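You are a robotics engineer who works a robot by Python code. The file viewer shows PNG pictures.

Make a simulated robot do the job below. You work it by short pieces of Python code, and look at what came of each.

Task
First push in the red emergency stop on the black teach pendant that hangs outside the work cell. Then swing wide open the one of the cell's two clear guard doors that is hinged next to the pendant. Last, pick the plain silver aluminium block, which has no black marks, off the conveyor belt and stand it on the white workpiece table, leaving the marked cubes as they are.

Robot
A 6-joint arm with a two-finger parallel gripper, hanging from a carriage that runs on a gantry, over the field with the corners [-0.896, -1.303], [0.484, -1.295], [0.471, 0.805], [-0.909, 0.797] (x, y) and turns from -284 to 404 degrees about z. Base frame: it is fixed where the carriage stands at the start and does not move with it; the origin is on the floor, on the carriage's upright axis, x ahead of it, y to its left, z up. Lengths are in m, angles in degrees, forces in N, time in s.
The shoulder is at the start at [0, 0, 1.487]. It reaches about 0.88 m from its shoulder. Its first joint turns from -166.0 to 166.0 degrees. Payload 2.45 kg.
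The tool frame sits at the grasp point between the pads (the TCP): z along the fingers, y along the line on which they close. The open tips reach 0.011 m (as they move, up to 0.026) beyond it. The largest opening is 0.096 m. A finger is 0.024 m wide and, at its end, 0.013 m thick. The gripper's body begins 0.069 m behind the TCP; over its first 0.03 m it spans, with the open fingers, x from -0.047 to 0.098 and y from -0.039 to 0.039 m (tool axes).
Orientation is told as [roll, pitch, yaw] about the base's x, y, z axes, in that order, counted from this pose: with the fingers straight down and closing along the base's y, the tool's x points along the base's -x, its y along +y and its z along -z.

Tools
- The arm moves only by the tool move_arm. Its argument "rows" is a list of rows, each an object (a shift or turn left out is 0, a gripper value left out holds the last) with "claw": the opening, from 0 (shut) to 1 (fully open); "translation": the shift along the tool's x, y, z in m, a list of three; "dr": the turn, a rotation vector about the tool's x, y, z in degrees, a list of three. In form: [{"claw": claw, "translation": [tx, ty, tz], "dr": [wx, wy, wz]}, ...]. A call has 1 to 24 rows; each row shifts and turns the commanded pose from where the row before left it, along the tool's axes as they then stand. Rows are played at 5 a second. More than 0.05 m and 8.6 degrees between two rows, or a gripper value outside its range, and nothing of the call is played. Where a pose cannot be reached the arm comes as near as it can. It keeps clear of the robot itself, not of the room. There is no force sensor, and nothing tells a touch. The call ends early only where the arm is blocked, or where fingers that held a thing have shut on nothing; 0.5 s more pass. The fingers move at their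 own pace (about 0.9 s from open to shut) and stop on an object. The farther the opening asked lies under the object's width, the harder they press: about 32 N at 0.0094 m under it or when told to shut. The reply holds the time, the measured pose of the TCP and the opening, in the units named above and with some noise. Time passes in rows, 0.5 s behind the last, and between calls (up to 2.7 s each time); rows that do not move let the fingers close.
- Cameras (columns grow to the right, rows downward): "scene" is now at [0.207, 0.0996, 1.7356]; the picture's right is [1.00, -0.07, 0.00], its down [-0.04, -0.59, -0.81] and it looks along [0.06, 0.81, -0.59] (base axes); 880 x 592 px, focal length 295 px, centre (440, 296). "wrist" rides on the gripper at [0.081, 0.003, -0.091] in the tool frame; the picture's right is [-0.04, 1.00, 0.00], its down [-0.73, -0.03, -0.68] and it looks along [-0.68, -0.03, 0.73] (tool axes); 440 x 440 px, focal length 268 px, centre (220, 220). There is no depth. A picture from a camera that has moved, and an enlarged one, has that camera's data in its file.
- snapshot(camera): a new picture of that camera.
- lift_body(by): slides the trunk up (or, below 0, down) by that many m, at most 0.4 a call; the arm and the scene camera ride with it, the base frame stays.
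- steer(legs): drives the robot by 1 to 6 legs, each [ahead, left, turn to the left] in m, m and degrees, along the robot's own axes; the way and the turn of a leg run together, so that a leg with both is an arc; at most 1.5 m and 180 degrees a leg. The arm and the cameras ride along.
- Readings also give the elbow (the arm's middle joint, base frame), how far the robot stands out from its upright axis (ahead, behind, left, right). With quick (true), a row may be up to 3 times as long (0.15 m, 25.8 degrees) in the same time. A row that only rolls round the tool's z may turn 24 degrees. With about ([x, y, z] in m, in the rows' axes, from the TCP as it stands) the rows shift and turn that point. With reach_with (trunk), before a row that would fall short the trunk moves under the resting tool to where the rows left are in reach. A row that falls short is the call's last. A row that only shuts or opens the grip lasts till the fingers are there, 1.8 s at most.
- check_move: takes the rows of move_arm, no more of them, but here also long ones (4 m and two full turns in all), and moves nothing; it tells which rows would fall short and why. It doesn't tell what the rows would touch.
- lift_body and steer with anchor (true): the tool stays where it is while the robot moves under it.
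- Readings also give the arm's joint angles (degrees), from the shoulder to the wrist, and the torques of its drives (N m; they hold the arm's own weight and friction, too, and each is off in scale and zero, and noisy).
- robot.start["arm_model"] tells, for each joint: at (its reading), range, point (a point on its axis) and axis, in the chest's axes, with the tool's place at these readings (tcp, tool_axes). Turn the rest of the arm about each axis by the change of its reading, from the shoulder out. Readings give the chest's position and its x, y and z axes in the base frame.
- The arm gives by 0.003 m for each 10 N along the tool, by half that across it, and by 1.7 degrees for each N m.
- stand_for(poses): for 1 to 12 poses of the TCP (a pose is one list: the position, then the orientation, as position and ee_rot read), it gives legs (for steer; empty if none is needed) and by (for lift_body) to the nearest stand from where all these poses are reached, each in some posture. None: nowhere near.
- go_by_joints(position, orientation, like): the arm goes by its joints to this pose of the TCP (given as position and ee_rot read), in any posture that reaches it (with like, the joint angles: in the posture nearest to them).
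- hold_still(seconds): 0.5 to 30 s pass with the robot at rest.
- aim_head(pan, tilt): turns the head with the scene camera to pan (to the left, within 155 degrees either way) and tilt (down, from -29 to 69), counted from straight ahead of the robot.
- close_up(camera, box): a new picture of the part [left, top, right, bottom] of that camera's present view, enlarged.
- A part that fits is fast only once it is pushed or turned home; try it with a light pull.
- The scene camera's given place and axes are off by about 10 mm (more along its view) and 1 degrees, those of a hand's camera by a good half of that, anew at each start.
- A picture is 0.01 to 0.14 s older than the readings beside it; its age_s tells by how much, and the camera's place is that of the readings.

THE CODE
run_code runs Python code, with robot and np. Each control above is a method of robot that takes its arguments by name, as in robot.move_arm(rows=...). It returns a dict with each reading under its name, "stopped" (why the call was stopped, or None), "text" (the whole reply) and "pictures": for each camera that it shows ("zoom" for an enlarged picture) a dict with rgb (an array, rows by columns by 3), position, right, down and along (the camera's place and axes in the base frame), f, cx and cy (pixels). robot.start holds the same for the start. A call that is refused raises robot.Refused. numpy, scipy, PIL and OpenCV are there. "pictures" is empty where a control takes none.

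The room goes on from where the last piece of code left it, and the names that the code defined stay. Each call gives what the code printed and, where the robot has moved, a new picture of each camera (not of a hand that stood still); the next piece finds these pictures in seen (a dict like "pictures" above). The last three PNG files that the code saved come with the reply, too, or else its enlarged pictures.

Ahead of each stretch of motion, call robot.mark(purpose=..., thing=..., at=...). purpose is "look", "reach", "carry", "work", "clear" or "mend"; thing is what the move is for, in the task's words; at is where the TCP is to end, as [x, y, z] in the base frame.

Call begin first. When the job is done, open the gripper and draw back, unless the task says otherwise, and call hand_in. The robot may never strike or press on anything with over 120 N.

Request:
begin()

```text
The code runs in /workdir/runs/start0.
t: 0.0
position: [-0.0443, 0.3138, 0.9992]
ee_rot: [0.0, 0.0, 0.1]
gripper_width: 0.096
joint angles: [-98.0, -2.0, 0.0, 115.9, 0.0, -113.9, 98.0]
joint torques: [-0.59, 10.1, -1.11, 4.84, -0.09, 0.23, -0.07]
elbow: [-0.003, 0.0244, 1.131]
trunk travel left (down, up): [-0.441, 0.161]
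robot x, y, heading: [0.0019, -0.0005, 0.0]
stands out: [0.316, 0.152, 0.383, 0.094]
chest position: [0.0009, -0.0003, 1.4875]
chest axes: [[1.0, 0.0, 0.0], [0.0, 1.0, 0.0], [0.0, 0.0, 1.0]]
head pan, tilt: [86.0, 35.9]
at 0 s; pictures: scene, wrist
```

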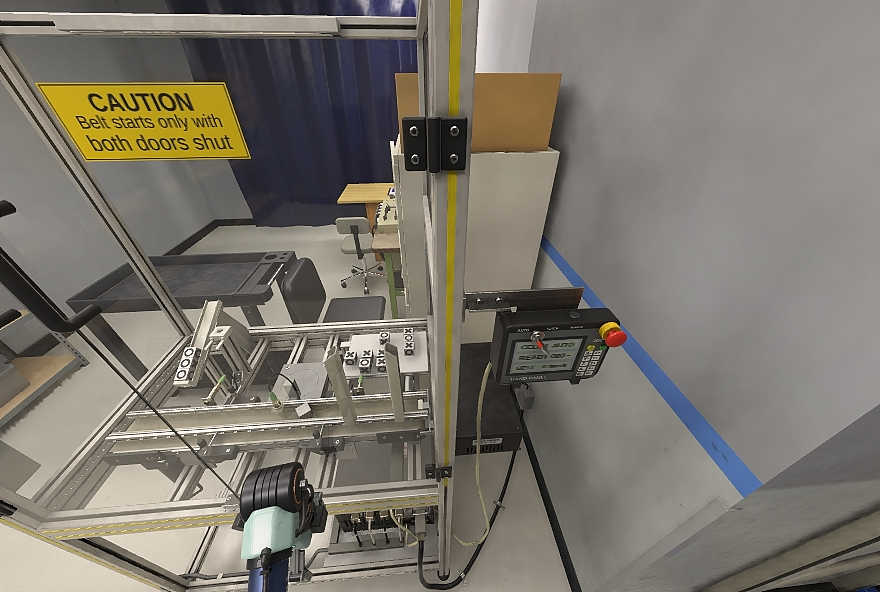

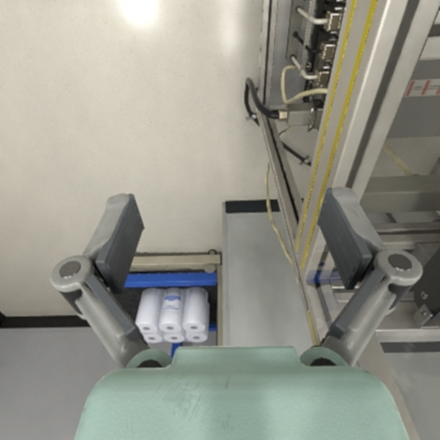

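```python
import json
s=robot.start
for k,v in s.items():
    if k!='pictures': print(k, v)
for c,p in s['pictures'].items():
    print(c,{k:v for k,v in p.items() if k!='rgb'})
a=robot.close_up(camera='scene',box=[460,270,660,420])
b=robot.close_up(camera='scene',box=[250,300,460,460])
c=robot.close_up(camera='scene',box=[0,170,300,460])
print([x for x in dir(robot) if not x.startswith('_')])
```

```text
stopped None
text t: 0.0
position: [-0.0443, 0.3138, 0.9992]
ee_rot: [0.0, 0.0, 0.1]
gripper_width: 0.096
joint angles: [-98.0, -2.0, 0.0, 115.9, 0.0, -113.9, 98.0]
joint torques: [-0.59, 10.1, -1.11, 4.84, -0.09, 0.23, -0.07]
elbow: [-0.003, 0.0244, 1.131]
trunk travel left (down, up): [-0.441, 0.161]
robot x, y, heading: [0.0019, -0.0005, 0.0]
stands out: [0.316, 0.152, 0.383, 0.094]
chest position: [0.0009, -0.0003, 1.4875]
chest axes: [[1.0, 0.0, 0.0], [0.0, 1.0, 0.0], [0.0, 0.0, 1.0]]
head pan, tilt: [86.0, 35.9]
t 0.0
position [-0.0443, 0.3138, 0.9992]
ee_rot [0.0, 0.0, 0.1]
gripper_width 0.096
joint angles [-98.0, -2.0, 0.0, 115.9, 0.0, -113.9, 98.0]
joint torques [-0.59, 10.1, -1.11, 4.84, -0.09, 0.23, -0.07]
elbow [-0.003, 0.0244, 1.131]
trunk travel left (down, up) [-0.441, 0.161]
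robot x, y, heading [0.0019, -0.0005, 0.0]
stands out [0.316, 0.152, 0.383, 0.094]
chest position [0.0009, -0.0003, 1.4875]
chest axes [[1.0, 0.0, 0.0], [0.0, 1.0, 0.0], [0.0, 0.0, 1.0]]
head pan, tilt [86.0, 35.9]
arm_model {'at': [-98.01, -2.02, 0.0, 115.89, 0.0, -113.87, 98.01], 'range': [[-164.0, 164.0], [-66.0, 124.0], [0.0, 0.0], [2.0, 147.0], [-164.0, 164.0], [-115.0, 55.0], [-172.0, 172.0]], 'point': [[0.0, 0.0, 0.1009], [0.0, 0.0, 0.0], [0.0005, -0.0037, -0.1061], [-0.0033, 0.0237, -0.355], [-0.0178, 0.1264, -0.349], [-0.0441, 0.3136, -0.2653], [-0.0441, 0.3136, -0.3353]], 'axis': [[0.0, 0.0, -1.0], [0.9902, 0.1393, 0.0], [0.0, 0.0, 0.0], [0.9902, 0.1393, 0.0], [-0.1274, 0.9055, 0.4047], [0.9902, 0.1393, 0.0], [0.0, 0.0, -1.0]], 'slides': [False, False, False, False, False, False, False], 'tcp': [-0.0441, 0.3136, -0.4869], 'tool_axes': [[-1.0, 0.0, 0.0], [0.0, 1.0, 0.0], [0.0, 0.0, -1.0]]}
scene {'position': array([0.207 , 0.0996, 1.7356]), 'right': array([ 0.9975, -0.0705,  0.    ]), 'down': array([-0.0414, -0.5851, -0.8099]), 'along': array([ 0.0571,  0.8079, -0.5865]), 'f': 294.9, 'cx': 440.0, 'cy': 296.0, 'age_s': 0.037}
wrist {'position': array([-0.1255,  0.3168,  1.0911]), 'right': array([ 4.030e-02,  9.992e-01, -2.000e-04]), 'down': array([ 0.7328, -0.0294,  0.6799]), 'along': array([ 0.6794, -0.0276, -0.7333]), 'f': 267.6, 'cx': 220.0, 'cy': 220.0, 'age_s': 0.023}
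['Refused', 'start']
at 0 s; pictures: 002_zoom.png, 003_zoom.png, 004_zoom.png
```

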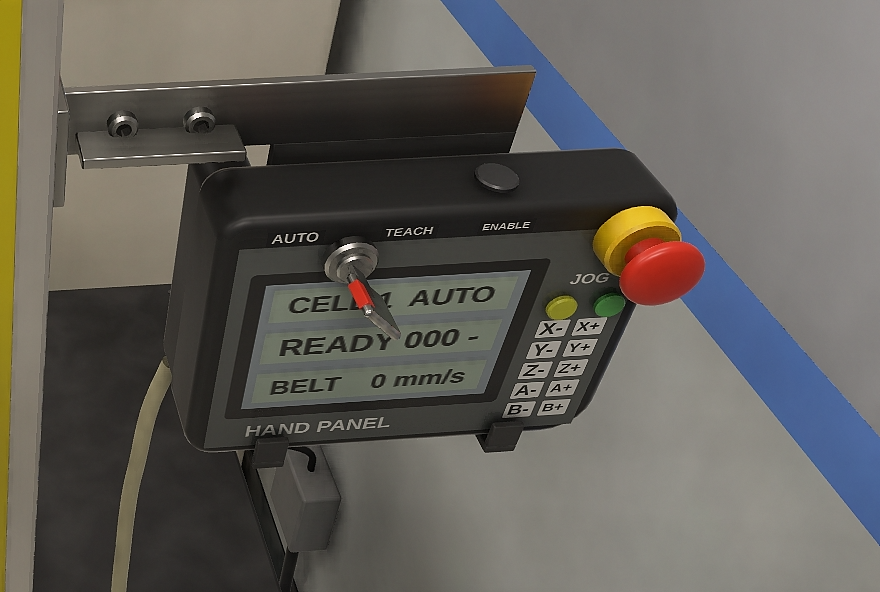

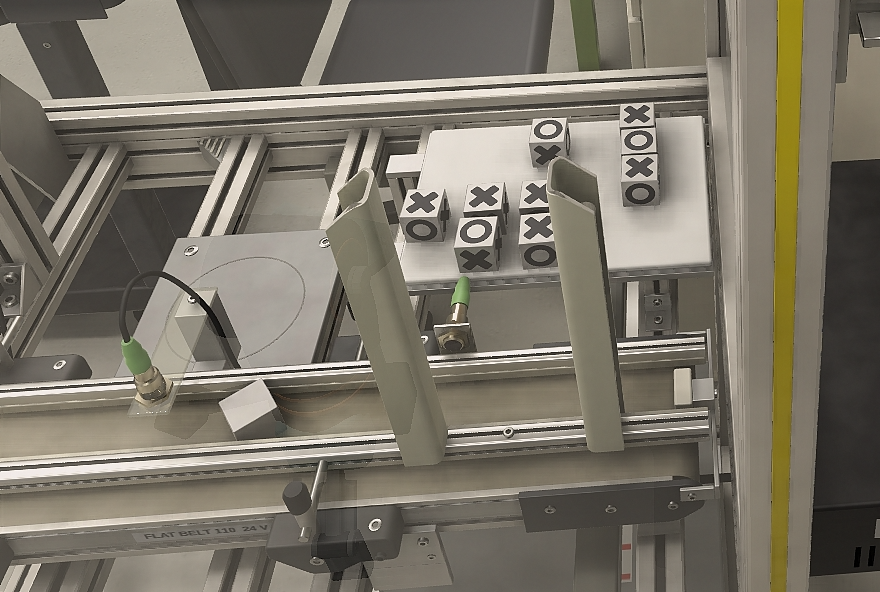

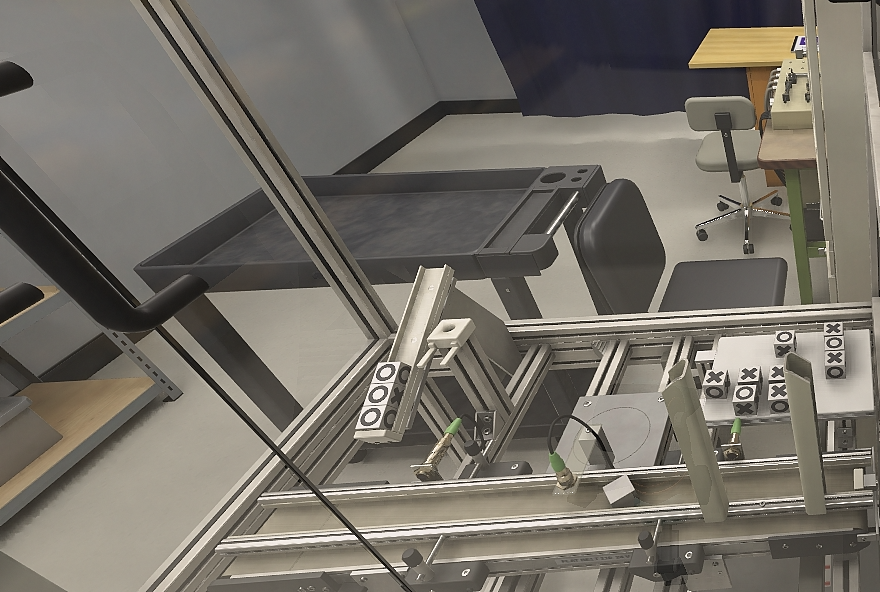

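```python
from PIL import Image
import cv2
P={}
def keep(name,p):
    P[name]=p; Image.fromarray(np.asarray(p['rgb']).astype(np.uint8)).save(f'/tmp/{name}.jpg',quality=95)
def show(name):
    Image.fromarray(np.asarray(P[name]['rgb']).astype(np.uint8)).save(f'{name}.png')
def ray(p,u,v):
    if isinstance(p,str): p=P[p]
    d=np.array(p['along'])+np.array(p['right'])*(u-p['cx'])/p['f']+np.array(p['down'])*(v-p['cy'])/p['f']
    return np.array(p['position']),d/np.linalg.norm(d)
def proj(p,X):
    if isinstance(p,str): p=P[p]
    d=np.array(X)-p['position']; z=d@p['along']
    return np.array([p['cx']+p['f']*(d@p['right'])/z,p['cy']+p['f']*(d@p['down'])/z])
def tri(*obs):
    A=np.zeros((3,3));b=np.zeros(3);R=[]
    for o in obs:
        c,d=ray(*o);M=np.eye(3)-np.outer(d,d);A+=M;b+=M@c;R.append((c,M))
    X=np.linalg.solve(A,b)
    return X.round(4),[round(float(np.linalg.norm(M@(X-c))),4) for c,M in R]
def onplane(p,u,v,ax,val):
    c,d=ray(p,u,v); return (c+d*(val-c[ax])/d[ax]).round(4)
keep('s0',s['pictures']['scene']);keep('w0',s['pictures']['wrist'])
keep('z0_pend',a['pictures']['zoom']);keep('z0_tab',b['pictures']['zoom']);keep('z0_left',c['pictures']['zoom'])
for n,bx in dict(z0_hingeU=[380,100,490,190],z0_hingeL=[380,430,490,520],z0_block=[270,380,340,440],z0_estop=[570,300,650,370],z0_tab2=[325,310,440,390]).items():
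    keep(n,robot.close_up(camera='scene',box=bx)['pictures']['zoom'])
robot.mark(purpose='look',thing='guard doors',at=s['position'])
r=robot.aim_head(pan=130,tilt=25)
print(r['text']); print(r['pictures'].keys())
```

```text
t: 1.5
position: [-0.0443, 0.3138, 0.9992]
ee_rot: [0.0, 0.0, 0.1]
gripper_width: 0.096
joint angles: [-98.0, -2.0, 0.0, 115.9, 0.0, -113.9, 98.0]
joint torques: [-0.66, 10.36, -1.03, 4.61, -0.09, 0.24, -0.04]
elbow: [-0.003, 0.0244, 1.131]
trunk travel left (down, up): [-0.441, 0.161]
robot x, y, heading: [0.0019, -0.0005, 0.0]
stands out: [0.282, 0.152, 0.383, 0.094]
chest position: [0.0009, -0.0003, 1.4875]
chest axes: [[1.0, 0.0, 0.0], [0.0, 1.0, 0.0], [0.0, 0.0, 1.0]]
head pan, tilt: [129.9, 24.9]
dict_keys([])
at 2 s; pictures: scene, wrist, 007_zoom.png, 008_zoom.png, 009_zoom.png
```

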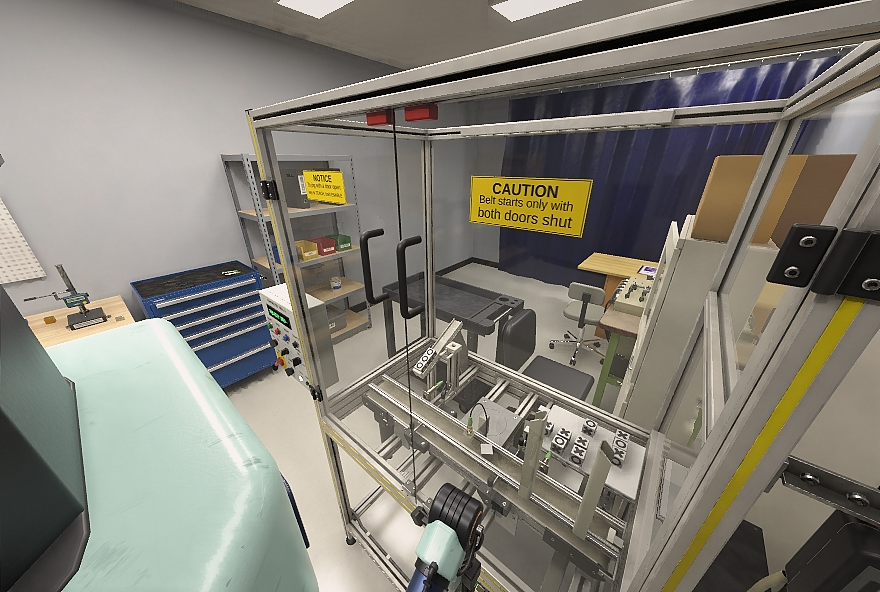

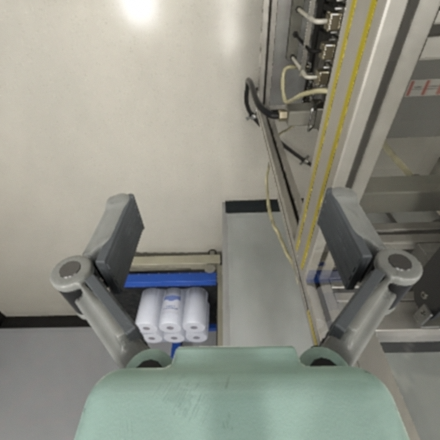

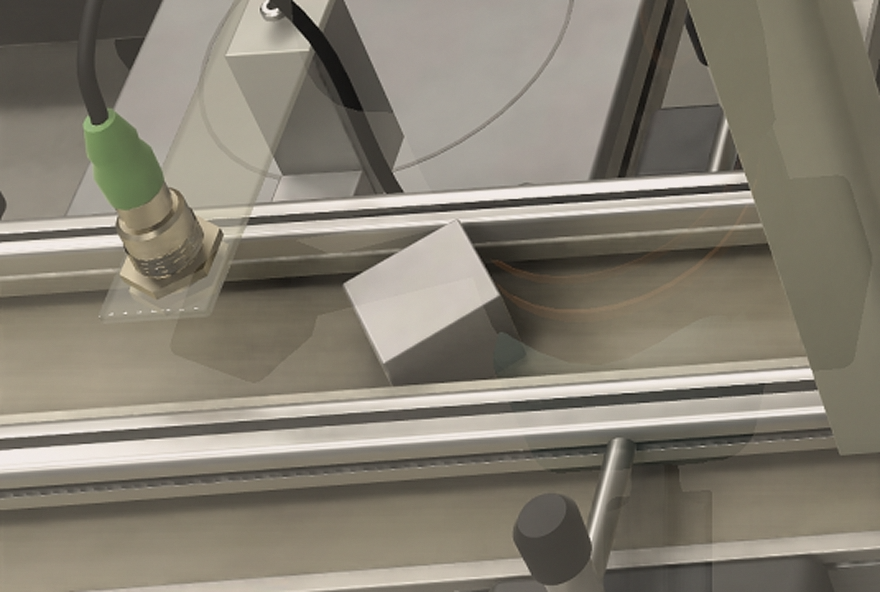

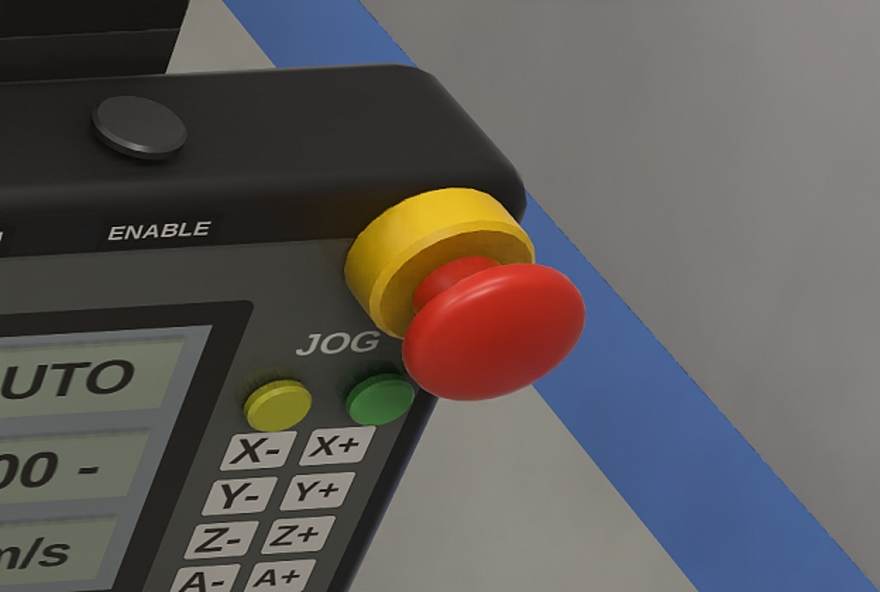

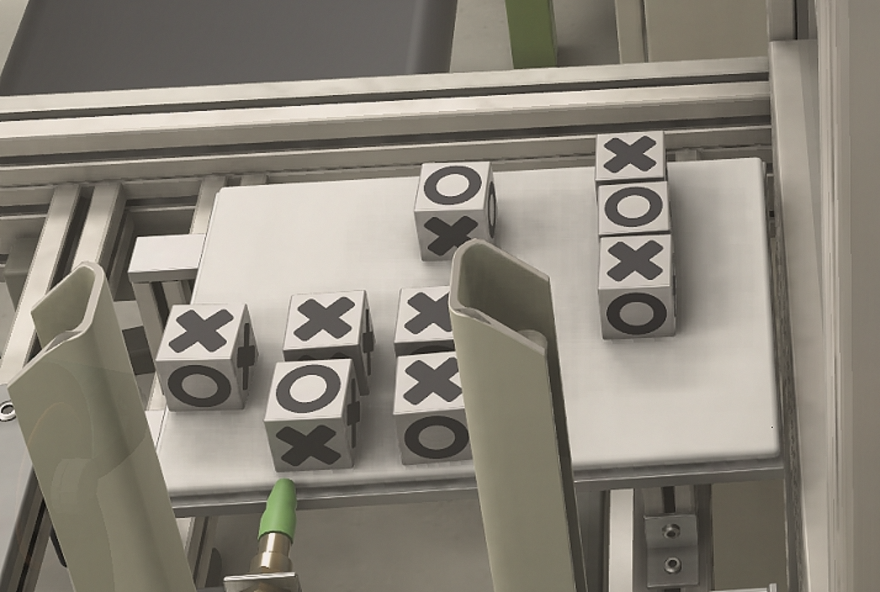

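```python
keep('s1',seen['scene'])
print({k:v for k,v in P['s1'].items() if k!='rgb'})
for n,bx in dict(z1_block=[455,420,525,480],z1_tab=[520,395,660,515],z1_hingeU=[750,210,880,310],z1_notice=[290,160,360,215],z1_top=[340,80,460,150],z1_handle=[320,215,480,330]).items():
    keep(n,robot.close_up(camera='scene',box=bx)['pictures']['zoom'])
for n in ['z1_notice','z1_handle','z1_hingeU']: show(n)
```

```text
{'position': array([0.1321, 0.0812, 1.7554]), 'right': array([0.7668, 0.6418, 0.    ]), 'down': array([ 0.2704, -0.323 , -0.9069]), 'along': array([-0.5821,  0.6955, -0.4212]), 'f': 294.9, 'cx': 440.0, 'cy': 296.0, 'age_s': 0.049}
at 2 s; pictures: z1_notice.png, z1_handle.png, z1_hingeU.png
```

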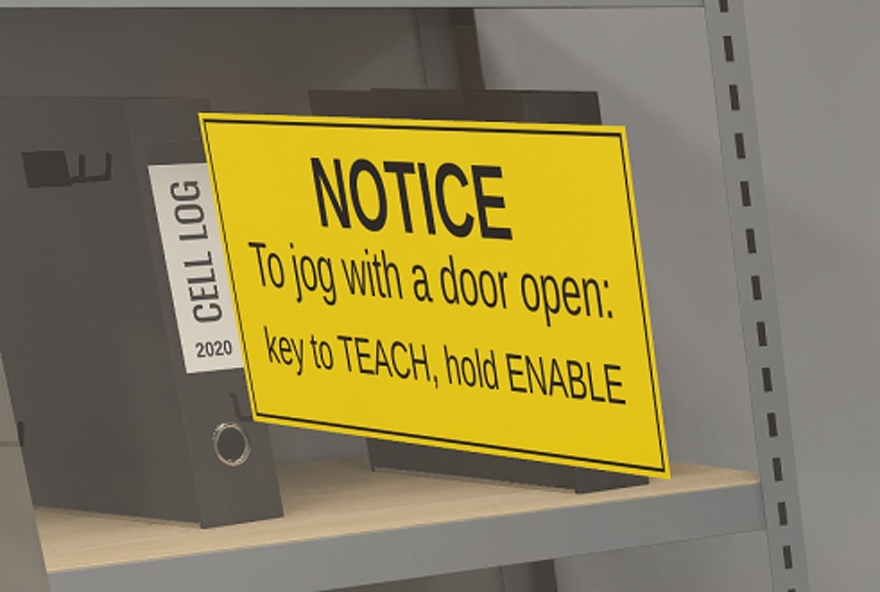

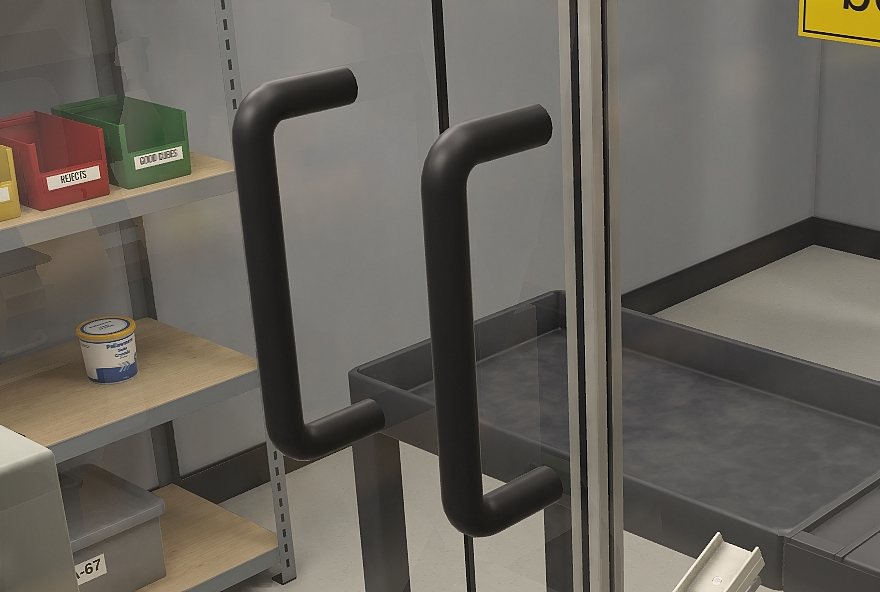

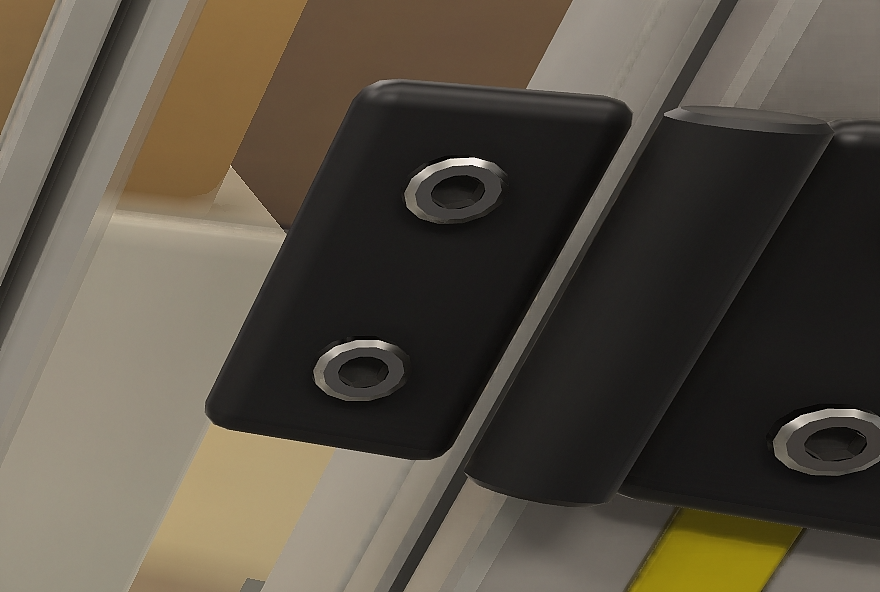

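```python
for n in ['z0_hingeU','z1_block','z1_tab']: show(n)
print('sign TL',tri(('s0',37,83),('s1',471,176)))
print('sign TR',tri(('s0',225,82),('s1',593,179)))
print('sign BR',tri(('s0',250,159),('s1',583,238)))
print('sign BL',tri(('s0',86,161),('s1',470,221)))
print('handle low root',tri(('z0_left',198,286),('z1_handle',550,482)))
print('left handle low root',tri(('z0_left',32,293),('z1_handle',373,413)))
print('handle top root',tri(('z0_left',20,75),('z1_handle',541,123)))
```

```text
sign TL (array([-0.0963,  0.4151,  1.7356]), [0.0004, 0.0004])
sign TR (array([0.0456, 0.4237, 1.7366]), [0.0007, 0.0007])
sign BR (array([0.0505, 0.4114, 1.6789]), [0.0016, 0.0016])
sign BL (array([-0.091 ,  0.4087,  1.6797]), [0.0016, 0.0016])
handle low root (array([-0.1839,  0.4065,  1.5175]), [0.0037, 0.0037])
left handle low root (array([-0.2704,  0.4038,  1.5188]), [0.0032, 0.0032])
handle top root (array([-0.1807,  0.405 ,  1.6419]), [0.002, 0.002])
at 2 s; pictures: z0_hingeU.png, z1_block.png, z1_tab.png
```

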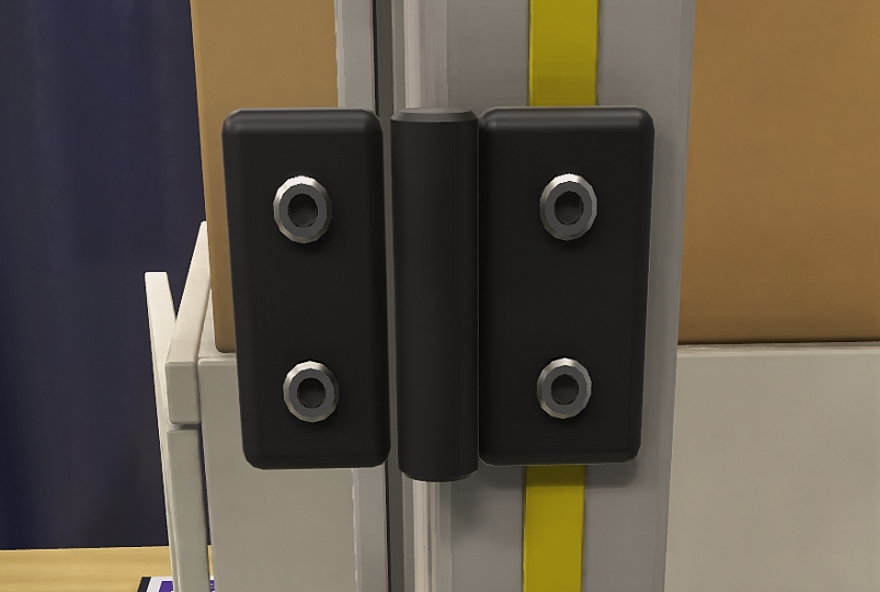

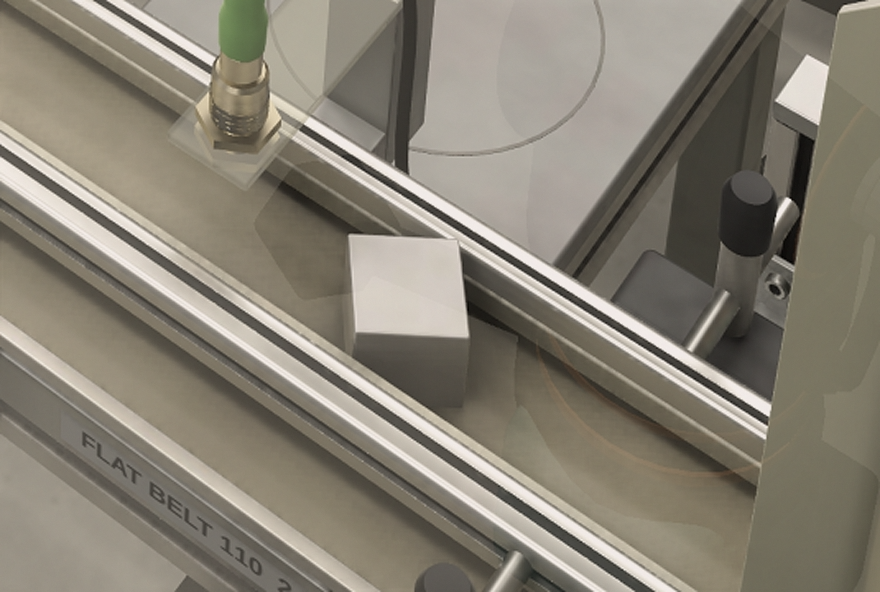

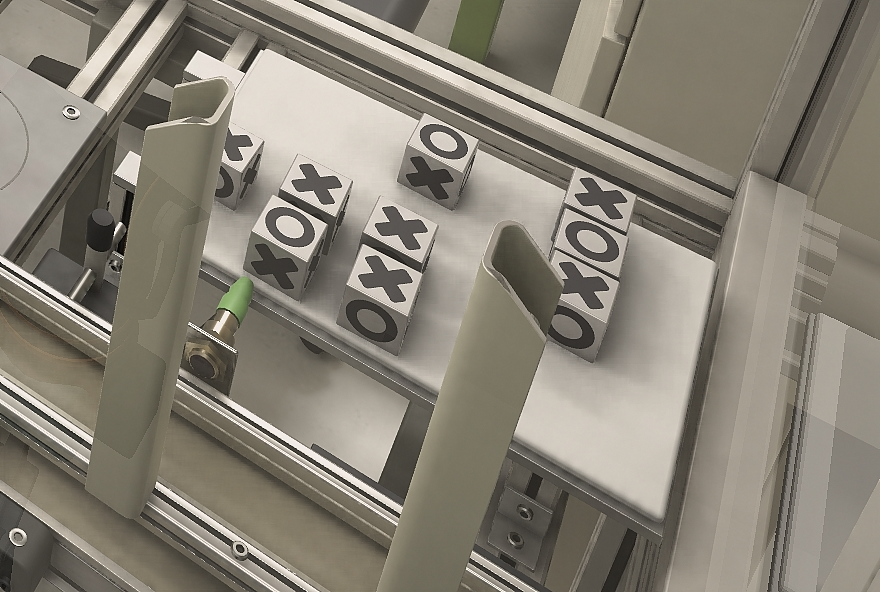

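```python
print('hinge screw LU',tri(('z0_hingeU',303,210),('z1_hingeU',456,191)))
print('hinge screw LL',tri(('z0_hingeU',311,393),('z1_hingeU',362,371)))
print('hinge screw RL',tri(('z0_hingeU',564,389),('z1_hingeU',835,442)))
print('hinge top',tri(('z0_hingeU',434,112),('z1_hingeU',748,113)))
for a_,b_ in [((344,286),(349,235)),((456,220),(457,239)),((500,294),(470,337)),((384,363),(354,332))]:
    print('block',tri(('z0_block',*a_),('z1_block',*b_)))
print('table FR',tri(('z0_tab2',781,456),('z1_tab',665,521)))
print('table BR',tri(('z0_tab2',762,158),('z1_tab',717,262)))
print('table BL',tri(('z0_tab2',219,188),('z1_tab',263,49)))
print('cube O',tri(('z0_tab2',452,185),('z1_tab',443,140)))
print('cube X',tri(('z0_tab2',630,154),('z1_tab',602,196)))
print('cube O front',tri(('z0_tab2',308,388),('z1_tab',290,226)))
print('bracket screw',tri(('z0_pend',123,124),('s1',812,478)),tri(('z0_pend',201,120),('s1',857,498)))
print(proj('s0',s['position']),proj('s1',s['position']))
for n in ['z0_pend','z1_tab']: print({k:v for k,v in P[n].items() if k!='rgb'})
```

```text
hinge screw LU (array([0.2051, 0.4299, 1.6971]), [0.0009, 0.0009])
hinge screw LL (array([0.2051, 0.429 , 1.6724]), [0.0013, 0.0013])
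hinge screw RL (array([0.2453, 0.4328, 1.6717]), [0.0013, 0.0013])
hinge top (array([0.2251, 0.4343, 1.7092]), [0.0009, 0.0009])
block (array([-0.1501,  0.5947,  1.0252]), [0.0044, 0.0044])
block (array([-0.1266,  0.6149,  1.0232]), [0.0044, 0.0044])
block (array([-0.1078,  0.5906,  1.023 ]), [0.0043, 0.0043])
block (array([-0.1347,  0.5741,  1.0192]), [0.0042, 0.0042])
table FR (array([0.2132, 0.7068, 1.0143]), [0.0056, 0.0056])
table BR (array([0.2117, 0.9051, 0.9994]), [0.005, 0.005])
table BL (array([-0.052 ,  0.8981,  1.0014]), [0.0036, 0.0036])
cube O (array([0.0678, 0.8539, 1.0385]), [0.0045, 0.0045])
cube X (array([0.1498, 0.8663, 1.0417]), [0.005, 0.005])
cube O front (array([0.0195, 0.7295, 1.0443]), [0.0044, 0.0044])
bracket screw (array([0.2931, 0.4589, 1.4665]), [0.0042, 0.0042]) (array([0.3294, 0.4754, 1.4535]), [0.0036, 0.0036])
[307.29392521 536.41614964] [447.09173762 580.7839255 ]
{'position': array([0.207 , 0.0996, 1.7356]), 'right': array([ 0.9975, -0.0705,  0.    ]), 'down': array([-0.0414, -0.5851, -0.8099]), 'along': array([ 0.0571,  0.8079, -0.5865]), 'f': 1163.9, 'cx': -33.6, 'cy': 102.6, 'age_s': 0.037}
{'position': array([0.1321, 0.0812, 1.7554]), 'right': array([0.7668, 0.6418, 0.    ]), 'down': array([ 0.2704, -0.323 , -0.9069]), 'along': array([-0.5821,  0.6955, -0.4212]), 'f': 1454.8, 'cx': -300.0, 'cy': -488.4, 'age_s': 0.049}
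at 2 s; pictures: none, as the robot has not moved
```

```python
robot.mark(purpose='look',thing='red emergency stop on the teach pendant',at=s['position'])
r=robot.aim_head(pan=45,tilt=36)
keep('s2',robot.snapshot(camera='scene')['pictures']['scene'])
print({k:v for k,v in P['s2'].items() if k!='rgb'})
def zoom(name,X,half=40,cam='scene',base=None,asp=880/592):
    p=base if base is not None else robot.snapshot(camera=cam)['pictures'][cam]
    if isinstance(p,str): p=P[p]
    u,v=proj(p,X); H,W=p['rgb'].shape[:2]
    if cam=='wrist': asp=1
    hw=half*asp
    u=np.clip(u,hw,W-hw); v=np.clip(v,half,H-half)
    keep(name,robot.close_up(camera=cam,box=[int(u-hw),int(v-half),int(u+hw),int(v+half)])['pictures']['zoom'])
E=onplane('z0_estop',495,332,1,0.42);print(E)
zoom('z2_estop',E,35,base='s2');zoom('z2_pend',E+[-0.1,0.03,-0.04],75,base='s2')
zoom('z2_hingeU',[0.225,0.43,1.685],55,base='s2')
```

```text
{'position': array([0.2705, 0.0705, 1.7354]), 'right': array([ 0.7069, -0.7073,  0.    ]), 'down': array([-0.4159, -0.4156, -0.8089]), 'along': array([ 0.5721,  0.5718, -0.588 ]), 'f': 294.9, 'cx': 440.0, 'cy': 296.0, 'age_s': 0.042}
[0.5124 0.42   1.4032]
at 4 s; pictures: scene, wrist, 020_zoom.png, 021_zoom.png, 022_zoom.png
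```

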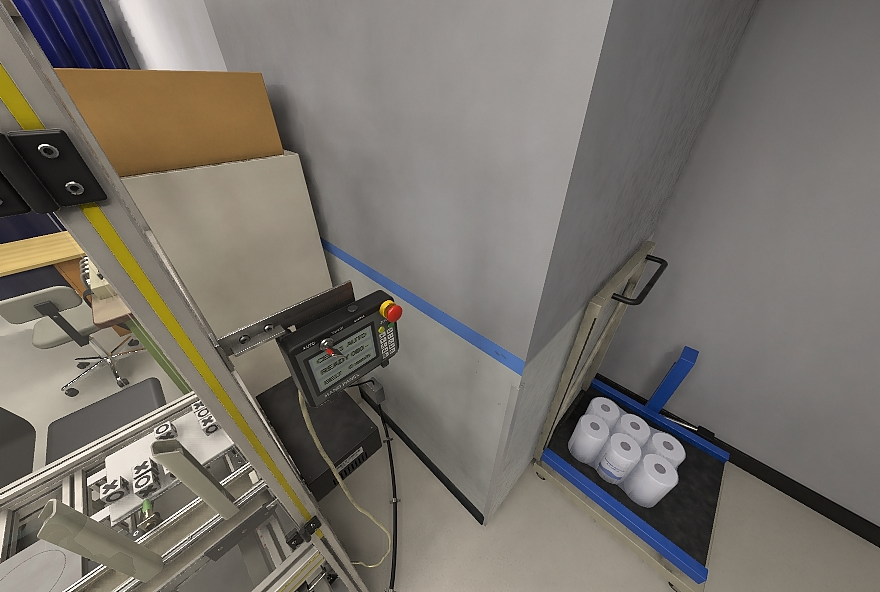

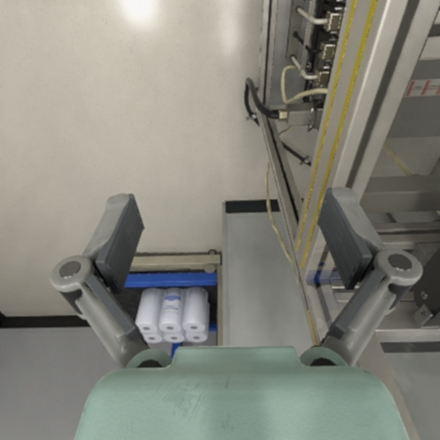

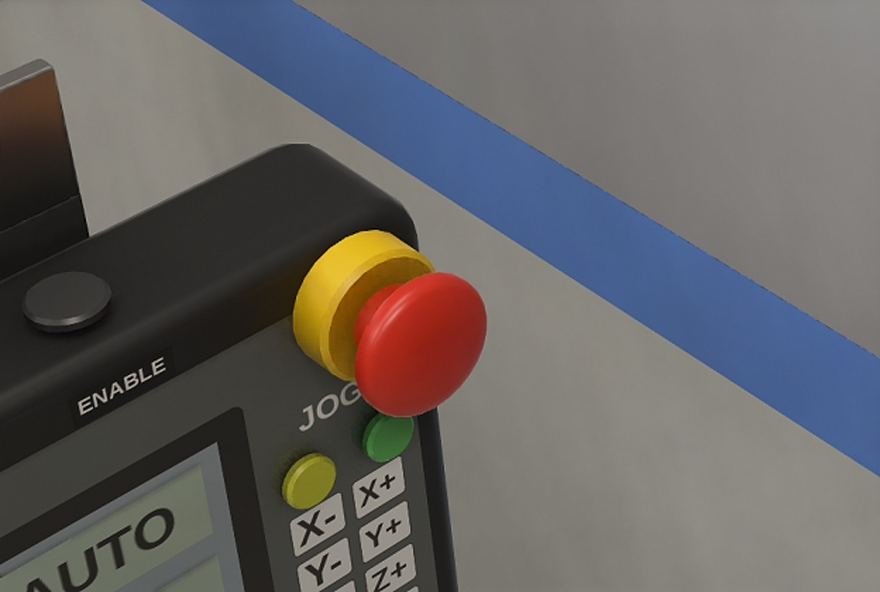

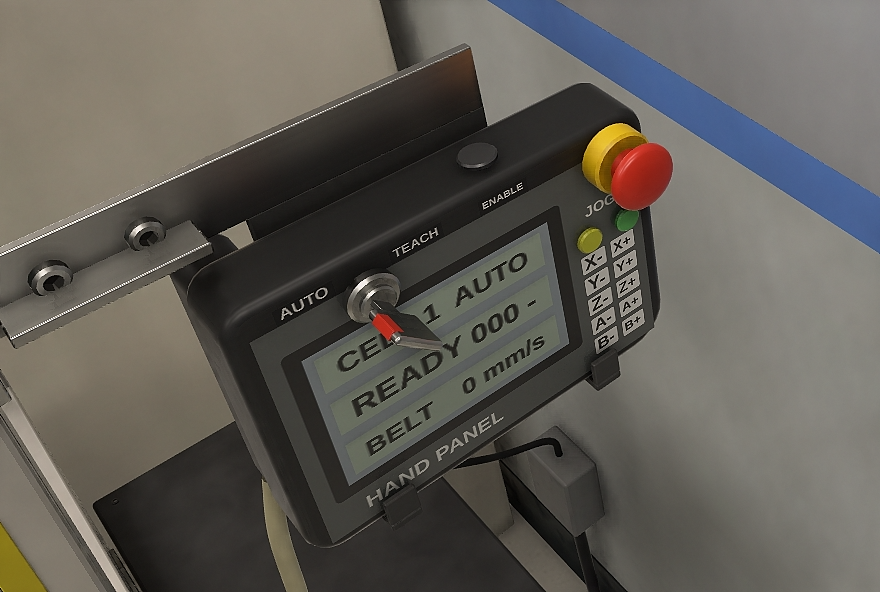

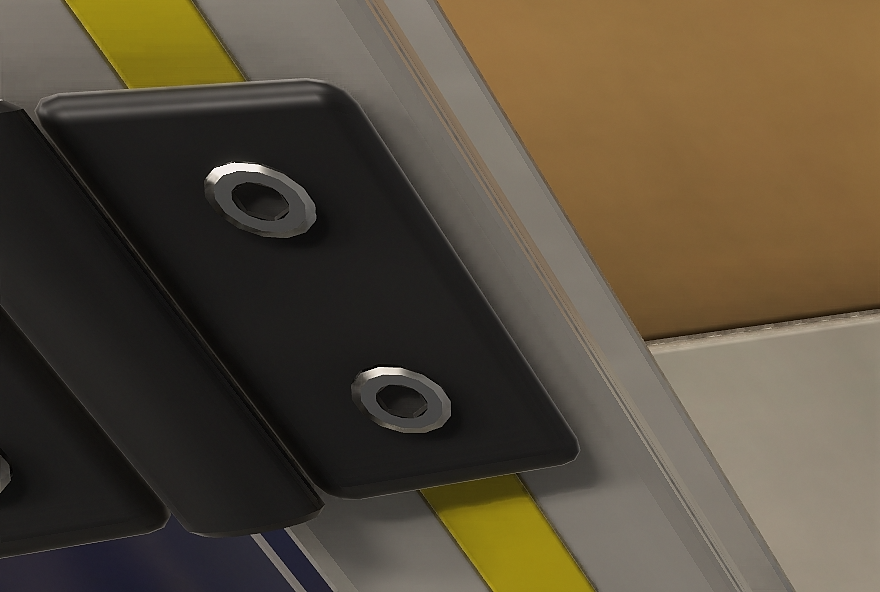

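```python
from scipy.spatial.transform import Rotation as Rot
from scipy.optimize import least_squares
def Rm(p):
    R=np.array([p['right'],p['down'],p['along']]).T
    U,_,Vt=np.linalg.svd(R); return U@Vt
def Km(p): return np.array([[p['f'],0,p['cx']],[0,p['f'],p['cy']],[0,0,1.]])
def gray(p): return cv2.cvtColor(np.asarray(p['rgb']).astype(np.uint8),cv2.COLOR_RGB2GRAY)
sift=cv2.SIFT_create(nfeatures=6000,contrastThreshold=0.015)
def match(na,nb,X=None,n=None,up=1,ratio=0.7):
    a,b=P[na],P[nb]
    Ra,Rb=Rm(a),Rm(b)
    M=np.eye(3)
    if X is not None:
        ca,cb=a['position'],b['position']
        if n is None: n=np.array(X)-ca
        n=np.array(n,float); M=np.eye(3)+np.outer(ca-cb,n)/(n@(np.array(X)-ca))
    H=Km(b)@Rb.T@M@Ra@np.linalg.inv(Km(a))  # a->b (continuous coords)
    S=np.array([[1/up,0,0.5/up],[0,1/up,0.5/up],[0,0,1]]); T=np.array([[1,0,-.5],[0,1,-.5],[0,0,1]])
    h,w=a['rgb'].shape[:2]
    ga=cv2.warpPerspective(gray(a),T@S,(w*up,h*up),flags=cv2.INTER_CUBIC|cv2.WARP_INVERSE_MAP)
    gb=cv2.warpPerspective(gray(b),T@H@S,(w*up,h*up),flags=cv2.INTER_CUBIC|cv2.WARP_INVERSE_MAP)
    ka,da=sift.detectAndCompute(ga,None);kb,db=sift.detectAndCompute(gb,None)
    out=[]
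    if da is None or db is None or len(kb)<2: return out
    for m,m2 in cv2.BFMatcher().knnMatch(da,db,k=2):
        if m.distance<ratio*m2.distance:
            pa=S@np.array([*ka[m.queryIdx].pt,1]);pb=H@S@np.array([*kb[m.trainIdx].pt,1])
            if pb[2]<=0: continue
            pb/=pb[2]
            out.append([(na,pa[0],pa[1]),(nb,pb[0],pb[1])])
    return out
CAL={'s':np.zeros(6),'w':np.zeros(6)}
def kind(n): return 'w' if n.startswith('w') else 's'
def cam(n,cal=None):
    cal=cal or CAL
    p=P[n];e=cal[kind(n)]
    if '_R' not in p: p['_R']=Rm(p)
    R=p['_R']
    return p['position']+R@e[3:]+p.get('_off',0),R@Rot.from_rotvec(e[:3]).as_matrix()
def ray(n,u,v,cal=None):
    p=P[n];c,R=cam(n,cal);d=R@np.array([(u-p['cx'])/p['f'],(v-p['cy'])/p['f'],1]);return c,d/np.linalg.norm(d)
def proj(n,X,cal=None):
    if not isinstance(n,str): P['s_tmp']=n; n='s_tmp'
    p=P[n];c,R=cam(n,cal);d=(np.array(X)-c)@R
    return np.stack([p['cx']+p['f']*d[...,0]/d[...,2],p['cy']+p['f']*d[...,1]/d[...,2]],-1)
def epi(ms,cal=None):
    na,nb=ms[0][0][0],ms[0][1][0]
    ca,Ra=cam(na,cal);cb,Rb=cam(nb,cal)
    A=np.array([[m[0][1],m[0][2],1] for m in ms])@np.linalg.inv(Km(P[na])).T@Ra.T
    B=np.array([[m[1][1],m[1][2],1] for m in ms])@np.linalg.inv(Km(P[nb])).T@Rb.T
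    A/=np.linalg.norm(A,axis=1)[:,None];B/=np.linalg.norm(B,axis=1)[:,None]
    N=np.cross(cb-ca,A);N/=np.linalg.norm(N,axis=1)[:,None]
    return (N*B).sum(1)
MS=[match('s0','s1',up=2),match('s0','s2',up=2),match('z0_pend','z2_pend',[0.42,0.45,1.38]),match('z0_estop','z2_estop',[0.51,0.44,1.39]),match('z0_tab2','z1_tab',[0.08,0.8,1.0]),match('z0_block','z1_block',[-0.13,0.59,1.02]),match('z0_hingeU','z1_hingeU',[0.22,0.43,1.68],[0,1,0]),match('z0_hingeU','z2_hingeU',[0.22,0.43,1.68],[0,1,0])]
MS=[[m for m,e in zip(ms,epi(ms)) if abs(e)<0.03] for ms in MS if len(ms)]
print([len(m) for m in MS])
def res(x):
    cal={'s':np.r_[x],'w':np.zeros(6)}
    return np.concatenate([epi(ms,cal)*min(P[ms[0][0][0]]['f'],1000)/0.5 for ms in MS]+[x[:3]/0.017,x[3:]/0.008])
o=least_squares(res,np.zeros(6),loss='soft_l1',x_scale=0.01);o=least_squares(res,o.x,loss='cauchy',x_scale=0.01)
print(np.degrees(o.x[:3]),o.x[3:],np.median(abs(o.fun)),np.median(abs(res(np.zeros(6)))))
C=np.linalg.inv(o.jac.T@o.jac);print(np.sqrt(np.diag(C)))
```

```text
[251, 85, 207, 169, 154, 80, 17, 25]
[0.35109875 0.08887128 0.23936793] [-1.19335599e-02  9.90378847e-03  8.24955090e-05] 0.3451563859780297 17.11837381683956
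[0.00056099 0.00236941 0.00141149 0.00093415 0.00168848 0.00799986]
at 4 s; pictures: none, as the robot has not moved
```

```python
CAL['s']=o.x.copy()
def report():
    print('sign TL',tri(('s0',37,83),('s1',471,176)))
    print('sign TR',tri(('s0',225,82),('s1',593,179)))
    print('sign BR',tri(('s0',250,159),('s1',583,238)))
    print('sign BL',tri(('s0',86,161),('s1',470,221)))
    print('handle low root',tri(('z0_left',198,286),('z1_handle',550,482)))
    print('hinge screw LU',tri(('z0_hingeU',303,210),('z1_hingeU',456,191)))
    print('hinge screw RL',tri(('z0_hingeU',564,389),('z1_hingeU',835,442),('z2_hingeU',402,401)))
    print('hinge screw RU',tri(('z0_hingeU',568,208),('z2_hingeU',261,201)))
    print('hinge top',tri(('z0_hingeU',434,112),('z1_hingeU',748,113)))
    print('hinge low',tri(('s0',438,472),('s2',303,531)))
    for a_,b_ in [((344,286),(349,235)),((456,220),(457,239)),((500,294),(470,337)),((384,363),(354,332))]:
        print('block',tri(('z0_block',*a_),('z1_block',*b_)))
    print('table FR',tri(('z0_tab2',781,456),('z1_tab',665,521)))
    print('table BR',tri(('z0_tab2',762,158),('z1_tab',717,262)))
    print('table BL',tri(('z0_tab2',219,188),('z1_tab',263,49)))
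    print('estop',tri(('z0_estop',494,332),('z2_estop',421,344)))
    print('yellow',tri(('z0_estop',278,406),('z2_estop',310,482)))
    print('wall corner floor',onplane('s2',484,524,2,0), onplane('w0',225,200,2,0))
report()
pts=np.array([tri(*m)[0] for ms in MS[2:4] for m,e in zip(ms,epi(ms)) if abs(e)<0.001])
uv=proj('z0_pend',pts)
from matplotlib.path import Path
ins=Path([(240,250),(600,215),(615,290),(575,425),(215,440)]).contains_points(uv)&(np.linalg.norm(uv-[360,285],axis=1)>60)
q=pts[ins];print(len(q))
f=least_squares(lambda x:(q[:,1]-x[0]-x[1]*(q[:,0]-0.5)-x[2]*(q[:,2]-1.4))/0.002,[0.45,0,0],loss='soft_l1');print(f.x,np.median(abs(f.fun)))
```

```text
sign TL (array([-0.1017,  0.405 ,  1.7295]), [0.0002, 0.0002])
sign TR (array([0.0431, 0.4017, 1.7301]), [0.0001, 0.0001])
sign BR (array([0.0474, 0.3903, 1.6749]), [0.0003, 0.0003])
sign BL (array([-0.0965,  0.3987,  1.6742]), [0.0004, 0.0004])
handle low root (array([-0.1942,  0.4021,  1.5109]), [0.0013, 0.0013])
hinge screw LU (array([0.1938, 0.3922, 1.6939]), [0.0, 0.0])
hinge screw RL (array([0.2294, 0.3904, 1.6715]), [0.0001, 0.0001, 0.0001])
hinge screw RU (array([0.2294, 0.3901, 1.694 ]), [0.0, 0.0])
hinge top (array([0.2118, 0.3941, 1.705 ]), [0.0001, 0.0001])
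hinge low (array([0.2114, 0.3972, 1.0376]), [0.0013, 0.0013])
block (array([-0.1621,  0.5934,  1.017 ]), [0.0003, 0.0003])
block (array([-0.1378,  0.6125,  1.0165]), [0.0002, 0.0002])
block (array([-0.1188,  0.5876,  1.0168]), [0.0001, 0.0001])
block (array([-0.1464,  0.5721,  1.0117]), [0.0, 0.0])
table FR (array([0.2024, 0.6948, 1.0168]), [0.0011, 0.0011])
table BR (array([0.2012, 0.8853, 1.0079]), [0.0004, 0.0004])
table BL (array([-0.0593,  0.886 ,  1.0049]), [0.0006, 0.0006])
estop (array([0.457 , 0.3705, 1.4435]), [0.0, 0.0])
yellow (array([0.4417, 0.3902, 1.4076]), [0.0001, 0.0001])
wall corner floor [0.7709 0.2901 0.    ] [0.7446 0.3075 0.    ]
Traceback (most recent call last):
  File "code8", line 24, in <module>
    from matplotlib.path import Path
ModuleNotFoundError: No module named 'matplotlib'
at 4 s; pictures: none, as the robot has not moved
```

```python
AM=s['arm_model'];Q0=np.array(AM['at']);RNG=np.array(AM['range']);PT=np.array(AM['point']);AX=np.array(AM['axis']);JI=[0,1,3,4,5,6]
R0=np.diag([-1.,1,-1])
def fk(q,chest=None):
    R=np.eye(3);t=np.zeros(3);pts=[];axs=[]
    for i in JI:
        p=R@PT[i]+t;a=R@AX[i]/np.linalg.norm(AX[i]);pts.append(p);axs.append(a)
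        Ri=Rot.from_rotvec(a*np.radians(q[i]-Q0[i])).as_matrix()
        R=Ri@R;t=Ri@(t-p)+p
    X=R@np.array(AM['tcp'])+t;Rt=R@R0;pts=np.array(pts);axs=np.array(axs)
    if chest is not None:
        c,Rc=chest;X=Rc@X+c;Rt=Rc@Rt;pts=pts@Rc.T+c;axs=axs@Rc.T
    return X,Rt,pts,axs
def Rz(a): return Rot.from_euler('z',a,degrees=True).as_matrix()
def CH(x,y,z,h): return np.array([x,y,z]),Rz(h)
def chest_of(r): return np.array(r['chest position']),Rz(r['robot x, y, heading'][2])
def ik(X,R,chest,q0):
    def f(x):
        q=np.zeros(7);q[JI]=x;p,Rt,_,_=fk(q,chest)
        return np.r_[(p-X)*1000,Rot.from_matrix(Rt@R.T).as_rotvec()*200]
    o=least_squares(f,np.clip(np.array(q0,float)[JI],RNG[JI,0]+.01,RNG[JI,1]-.01),bounds=(RNG[JI,0],RNG[JI,1]))
    q=np.zeros(7);q[JI]=o.x;return q,np.linalg.norm(o.fun)
def R_of(rpy): return Rot.from_euler('xyz',rpy,degrees=True).as_matrix()@R0
def rpy_of(R): return Rot.from_matrix(R@R0).as_euler('xyz',degrees=True)
def Rtool(head,down,roll=0):
    # tool z points to azimuth head, 'down' degrees under the horizon; tool x below/behind
    h,d=np.radians([head,down]);z=np.array([np.cos(h)*np.cos(d),np.sin(h)*np.cos(d),-np.sin(d)]);y=np.array([-np.sin(h),np.cos(h),0])
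    return np.array([np.cross(y,z),y,z]).T@Rz(roll)
np.set_printoptions(precision=4,suppress=True,linewidth=160)
print('postL top',tri(('z0_tab2',88,264),('z1_tab',226,78)),'postR top',tri(('z0_tab2',472,240),('z1_tab',503,221)))
print('postL foot',tri(('z0_tab',404,466),('z1_tab',86,489)))
for z in (1.487,1.64):
    ch=CH(0.2,-0.33,z,0)
    for y in (0.25,0.37): print('estop',z,y,ik([0.46,y,1.44],Rtool(90,0),ch,[-70,30,0,90,0,-40,0]))
    ch=CH(0.0,-0.46,z,0);q=[-100,60,0,50,0,-30,0]
    for a in (0,15,30,45,60,75,90,105):
        X=np.array([0.21,0.39,1.56])+Rz(a)@[-0.403,-0.04,0]
        q,e=ik(X,Rtool(90+a*0.45,0),ch,q);print(a,X,q.round(),round(e,1))
```

```text
postL top (array([0.001 , 0.5664, 1.2706]), [0.0003, 0.0003]) postR top (array([0.1084, 0.5885, 1.2489]), [0.0008, 0.0008])
postL foot (array([-0.0161,  0.5289,  1.024 ]), [0.0, 0.0])
estop 1.487 0.25 (array([-54.0471,  34.8977,   0.    , 108.5371,  42.084 , -61.1671, -23.529 ]), np.float64(3.0672742920526373e-13))
estop 1.487 0.37 (array([-61.4822,  47.6685,   0.    ,  81.6504,  40.6149, -47.1745, -30.2357]), np.float64(5.742690669086947e-13))
0 [-0.193  0.35   1.56 ] [-108.   73.    0.   52.  -30.  -39.   24.] 0.0
15 [-0.1689  0.2471  1.56  ] [-106.   56.    0.   91.  -11.  -58.    6.] 0.0
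30 [-0.119   0.1539  1.56  ] [-100.   48.    0.  116.    4.  -74.   -1.] 0.0
45 [-0.0467  0.0768  1.56  ] [-85.  44.   0. 132.  26. -86.  -2.] 0.0
60 [0.0431 0.021  1.56  ] [-63.  44.   0. 134.  54. -89.  -1.] 0.0
75 [ 0.1443 -0.0096  1.56  ] [-45.  46.   0. 122.  79. -88. -11.] 0.0
90 [ 0.25  -0.013  1.56 ] [-35.  54.   0.  98.  95. -92. -28.] 0.0
105 [0.3529 0.0111 1.56  ] [ -32.   70.    0.   58.  100. -102.  -51.] 0.0
estop 1.64 0.25 (array([-54.0469,  20.8692,   0.    ,  98.5886,  55.861 , -45.1826, -46.1064]), np.float64(5.073954568785316e-13))
estop 1.64 0.37 (array([-61.4819,  37.4239,   0.    ,  70.5196,  60.4464, -33.2869, -55.8479]), np.float64(2.1291200509100477e-13))
0 [-0.193  0.35   1.56 ] [-108.   59.    0.   52.  -43.  -27.   40.] 0.0
15 [-0.1689  0.2471  1.56  ] [-106.   39.    0.   91.  -15.  -42.   11.] 0.0
30 [-0.119   0.1539  1.56  ] [-100.   27.    0.  116.    5.  -53.   -3.] 0.0
45 [-0.0467  0.0768  1.56  ] [-85.  18.   0. 131.  29. -63. -14.] 0.0
60 [0.0431 0.021  1.56  ] [-63.  17.   0. 134.  57. -73. -24.] 0.0
75 [ 0.1443 -0.0096  1.56  ] [-45.  24.   0. 122.  81. -84. -34.] 0.0
90 [ 0.25  -0.013  1.56 ] [-35.  36.   0.  98.  94. -94. -46.] 0.0
105 [0.3529 0.0111 1.56  ] [ -32.   56.    0.   57.   96. -104.  -66.] 0.0
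at 4 s; pictures: none, as the robot has not moved
```

```python
robot.mark(purpose='reach',thing='red emergency stop on the teach pendant',at=[0.46,0.27,1.44])
r=robot.steer(legs=[[0.2,-0.33,0]]);print(r['stopped'])
r=robot.aim_head(pan=105,tilt=25);print(r['text'])
keep('s3',robot.snapshot(camera='scene')['pictures']['scene']);keep('w3',robot.snapshot(camera='wrist')['pictures']['wrist']);R3=r
E=np.array([0.46,0.375,1.44])
zoom('z3_block',[-0.14,0.59,1.015],30,base='s3');zoom('z3_tab',[0.07,0.79,1.03],45,base='s3');zoom('z3_hingeL',[0.21,0.4,1.04],25,base='s3');zoom('z3_pend',E+[-0.09,0.03,-0.04],50,base='s3');zoom('z3_sign',[-0.03,0.4,1.7],35,base='s3')
zoom('z3_estop',E+[0,0.01,-0.01],25,base='s3')
zoom('z3_hingeU',[0.212,0.395,1.685],25,base='s3');zoom('z3_handle',[-0.22,0.38,1.575],35,base='s3')
```

```text
None
t: 7.8
position: [0.1535, -0.0286, 1.0004]
ee_rot: [0.0, 0.0, 0.0]
gripper_width: 0.096
joint angles: [-98.0, -2.0, 0.0, 115.9, 0.0, -113.9, 98.0]
joint torques: [-0.57, 10.13, -1.41, 4.79, -0.05, 0.21, -0.05]
elbow: [0.1932, -0.3172, 1.1334]
trunk travel left (down, up): [-0.441, 0.161]
robot x, y, heading: [0.197, -0.3432, -0.2]
stands out: [0.305, 0.152, 0.383, 0.094]
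chest position: [0.1977, -0.3413, 1.4876]
chest axes: [[1.0, -0.0013, 0.0], [0.0013, 1.0, 0.0], [0.0, 0.0, 1.0]]
head pan, tilt: [104.9, 25.0]
at 8 s; pictures: scene, wrist, 033_zoom.png, 034_zoom.png, 035_zoom.png
```

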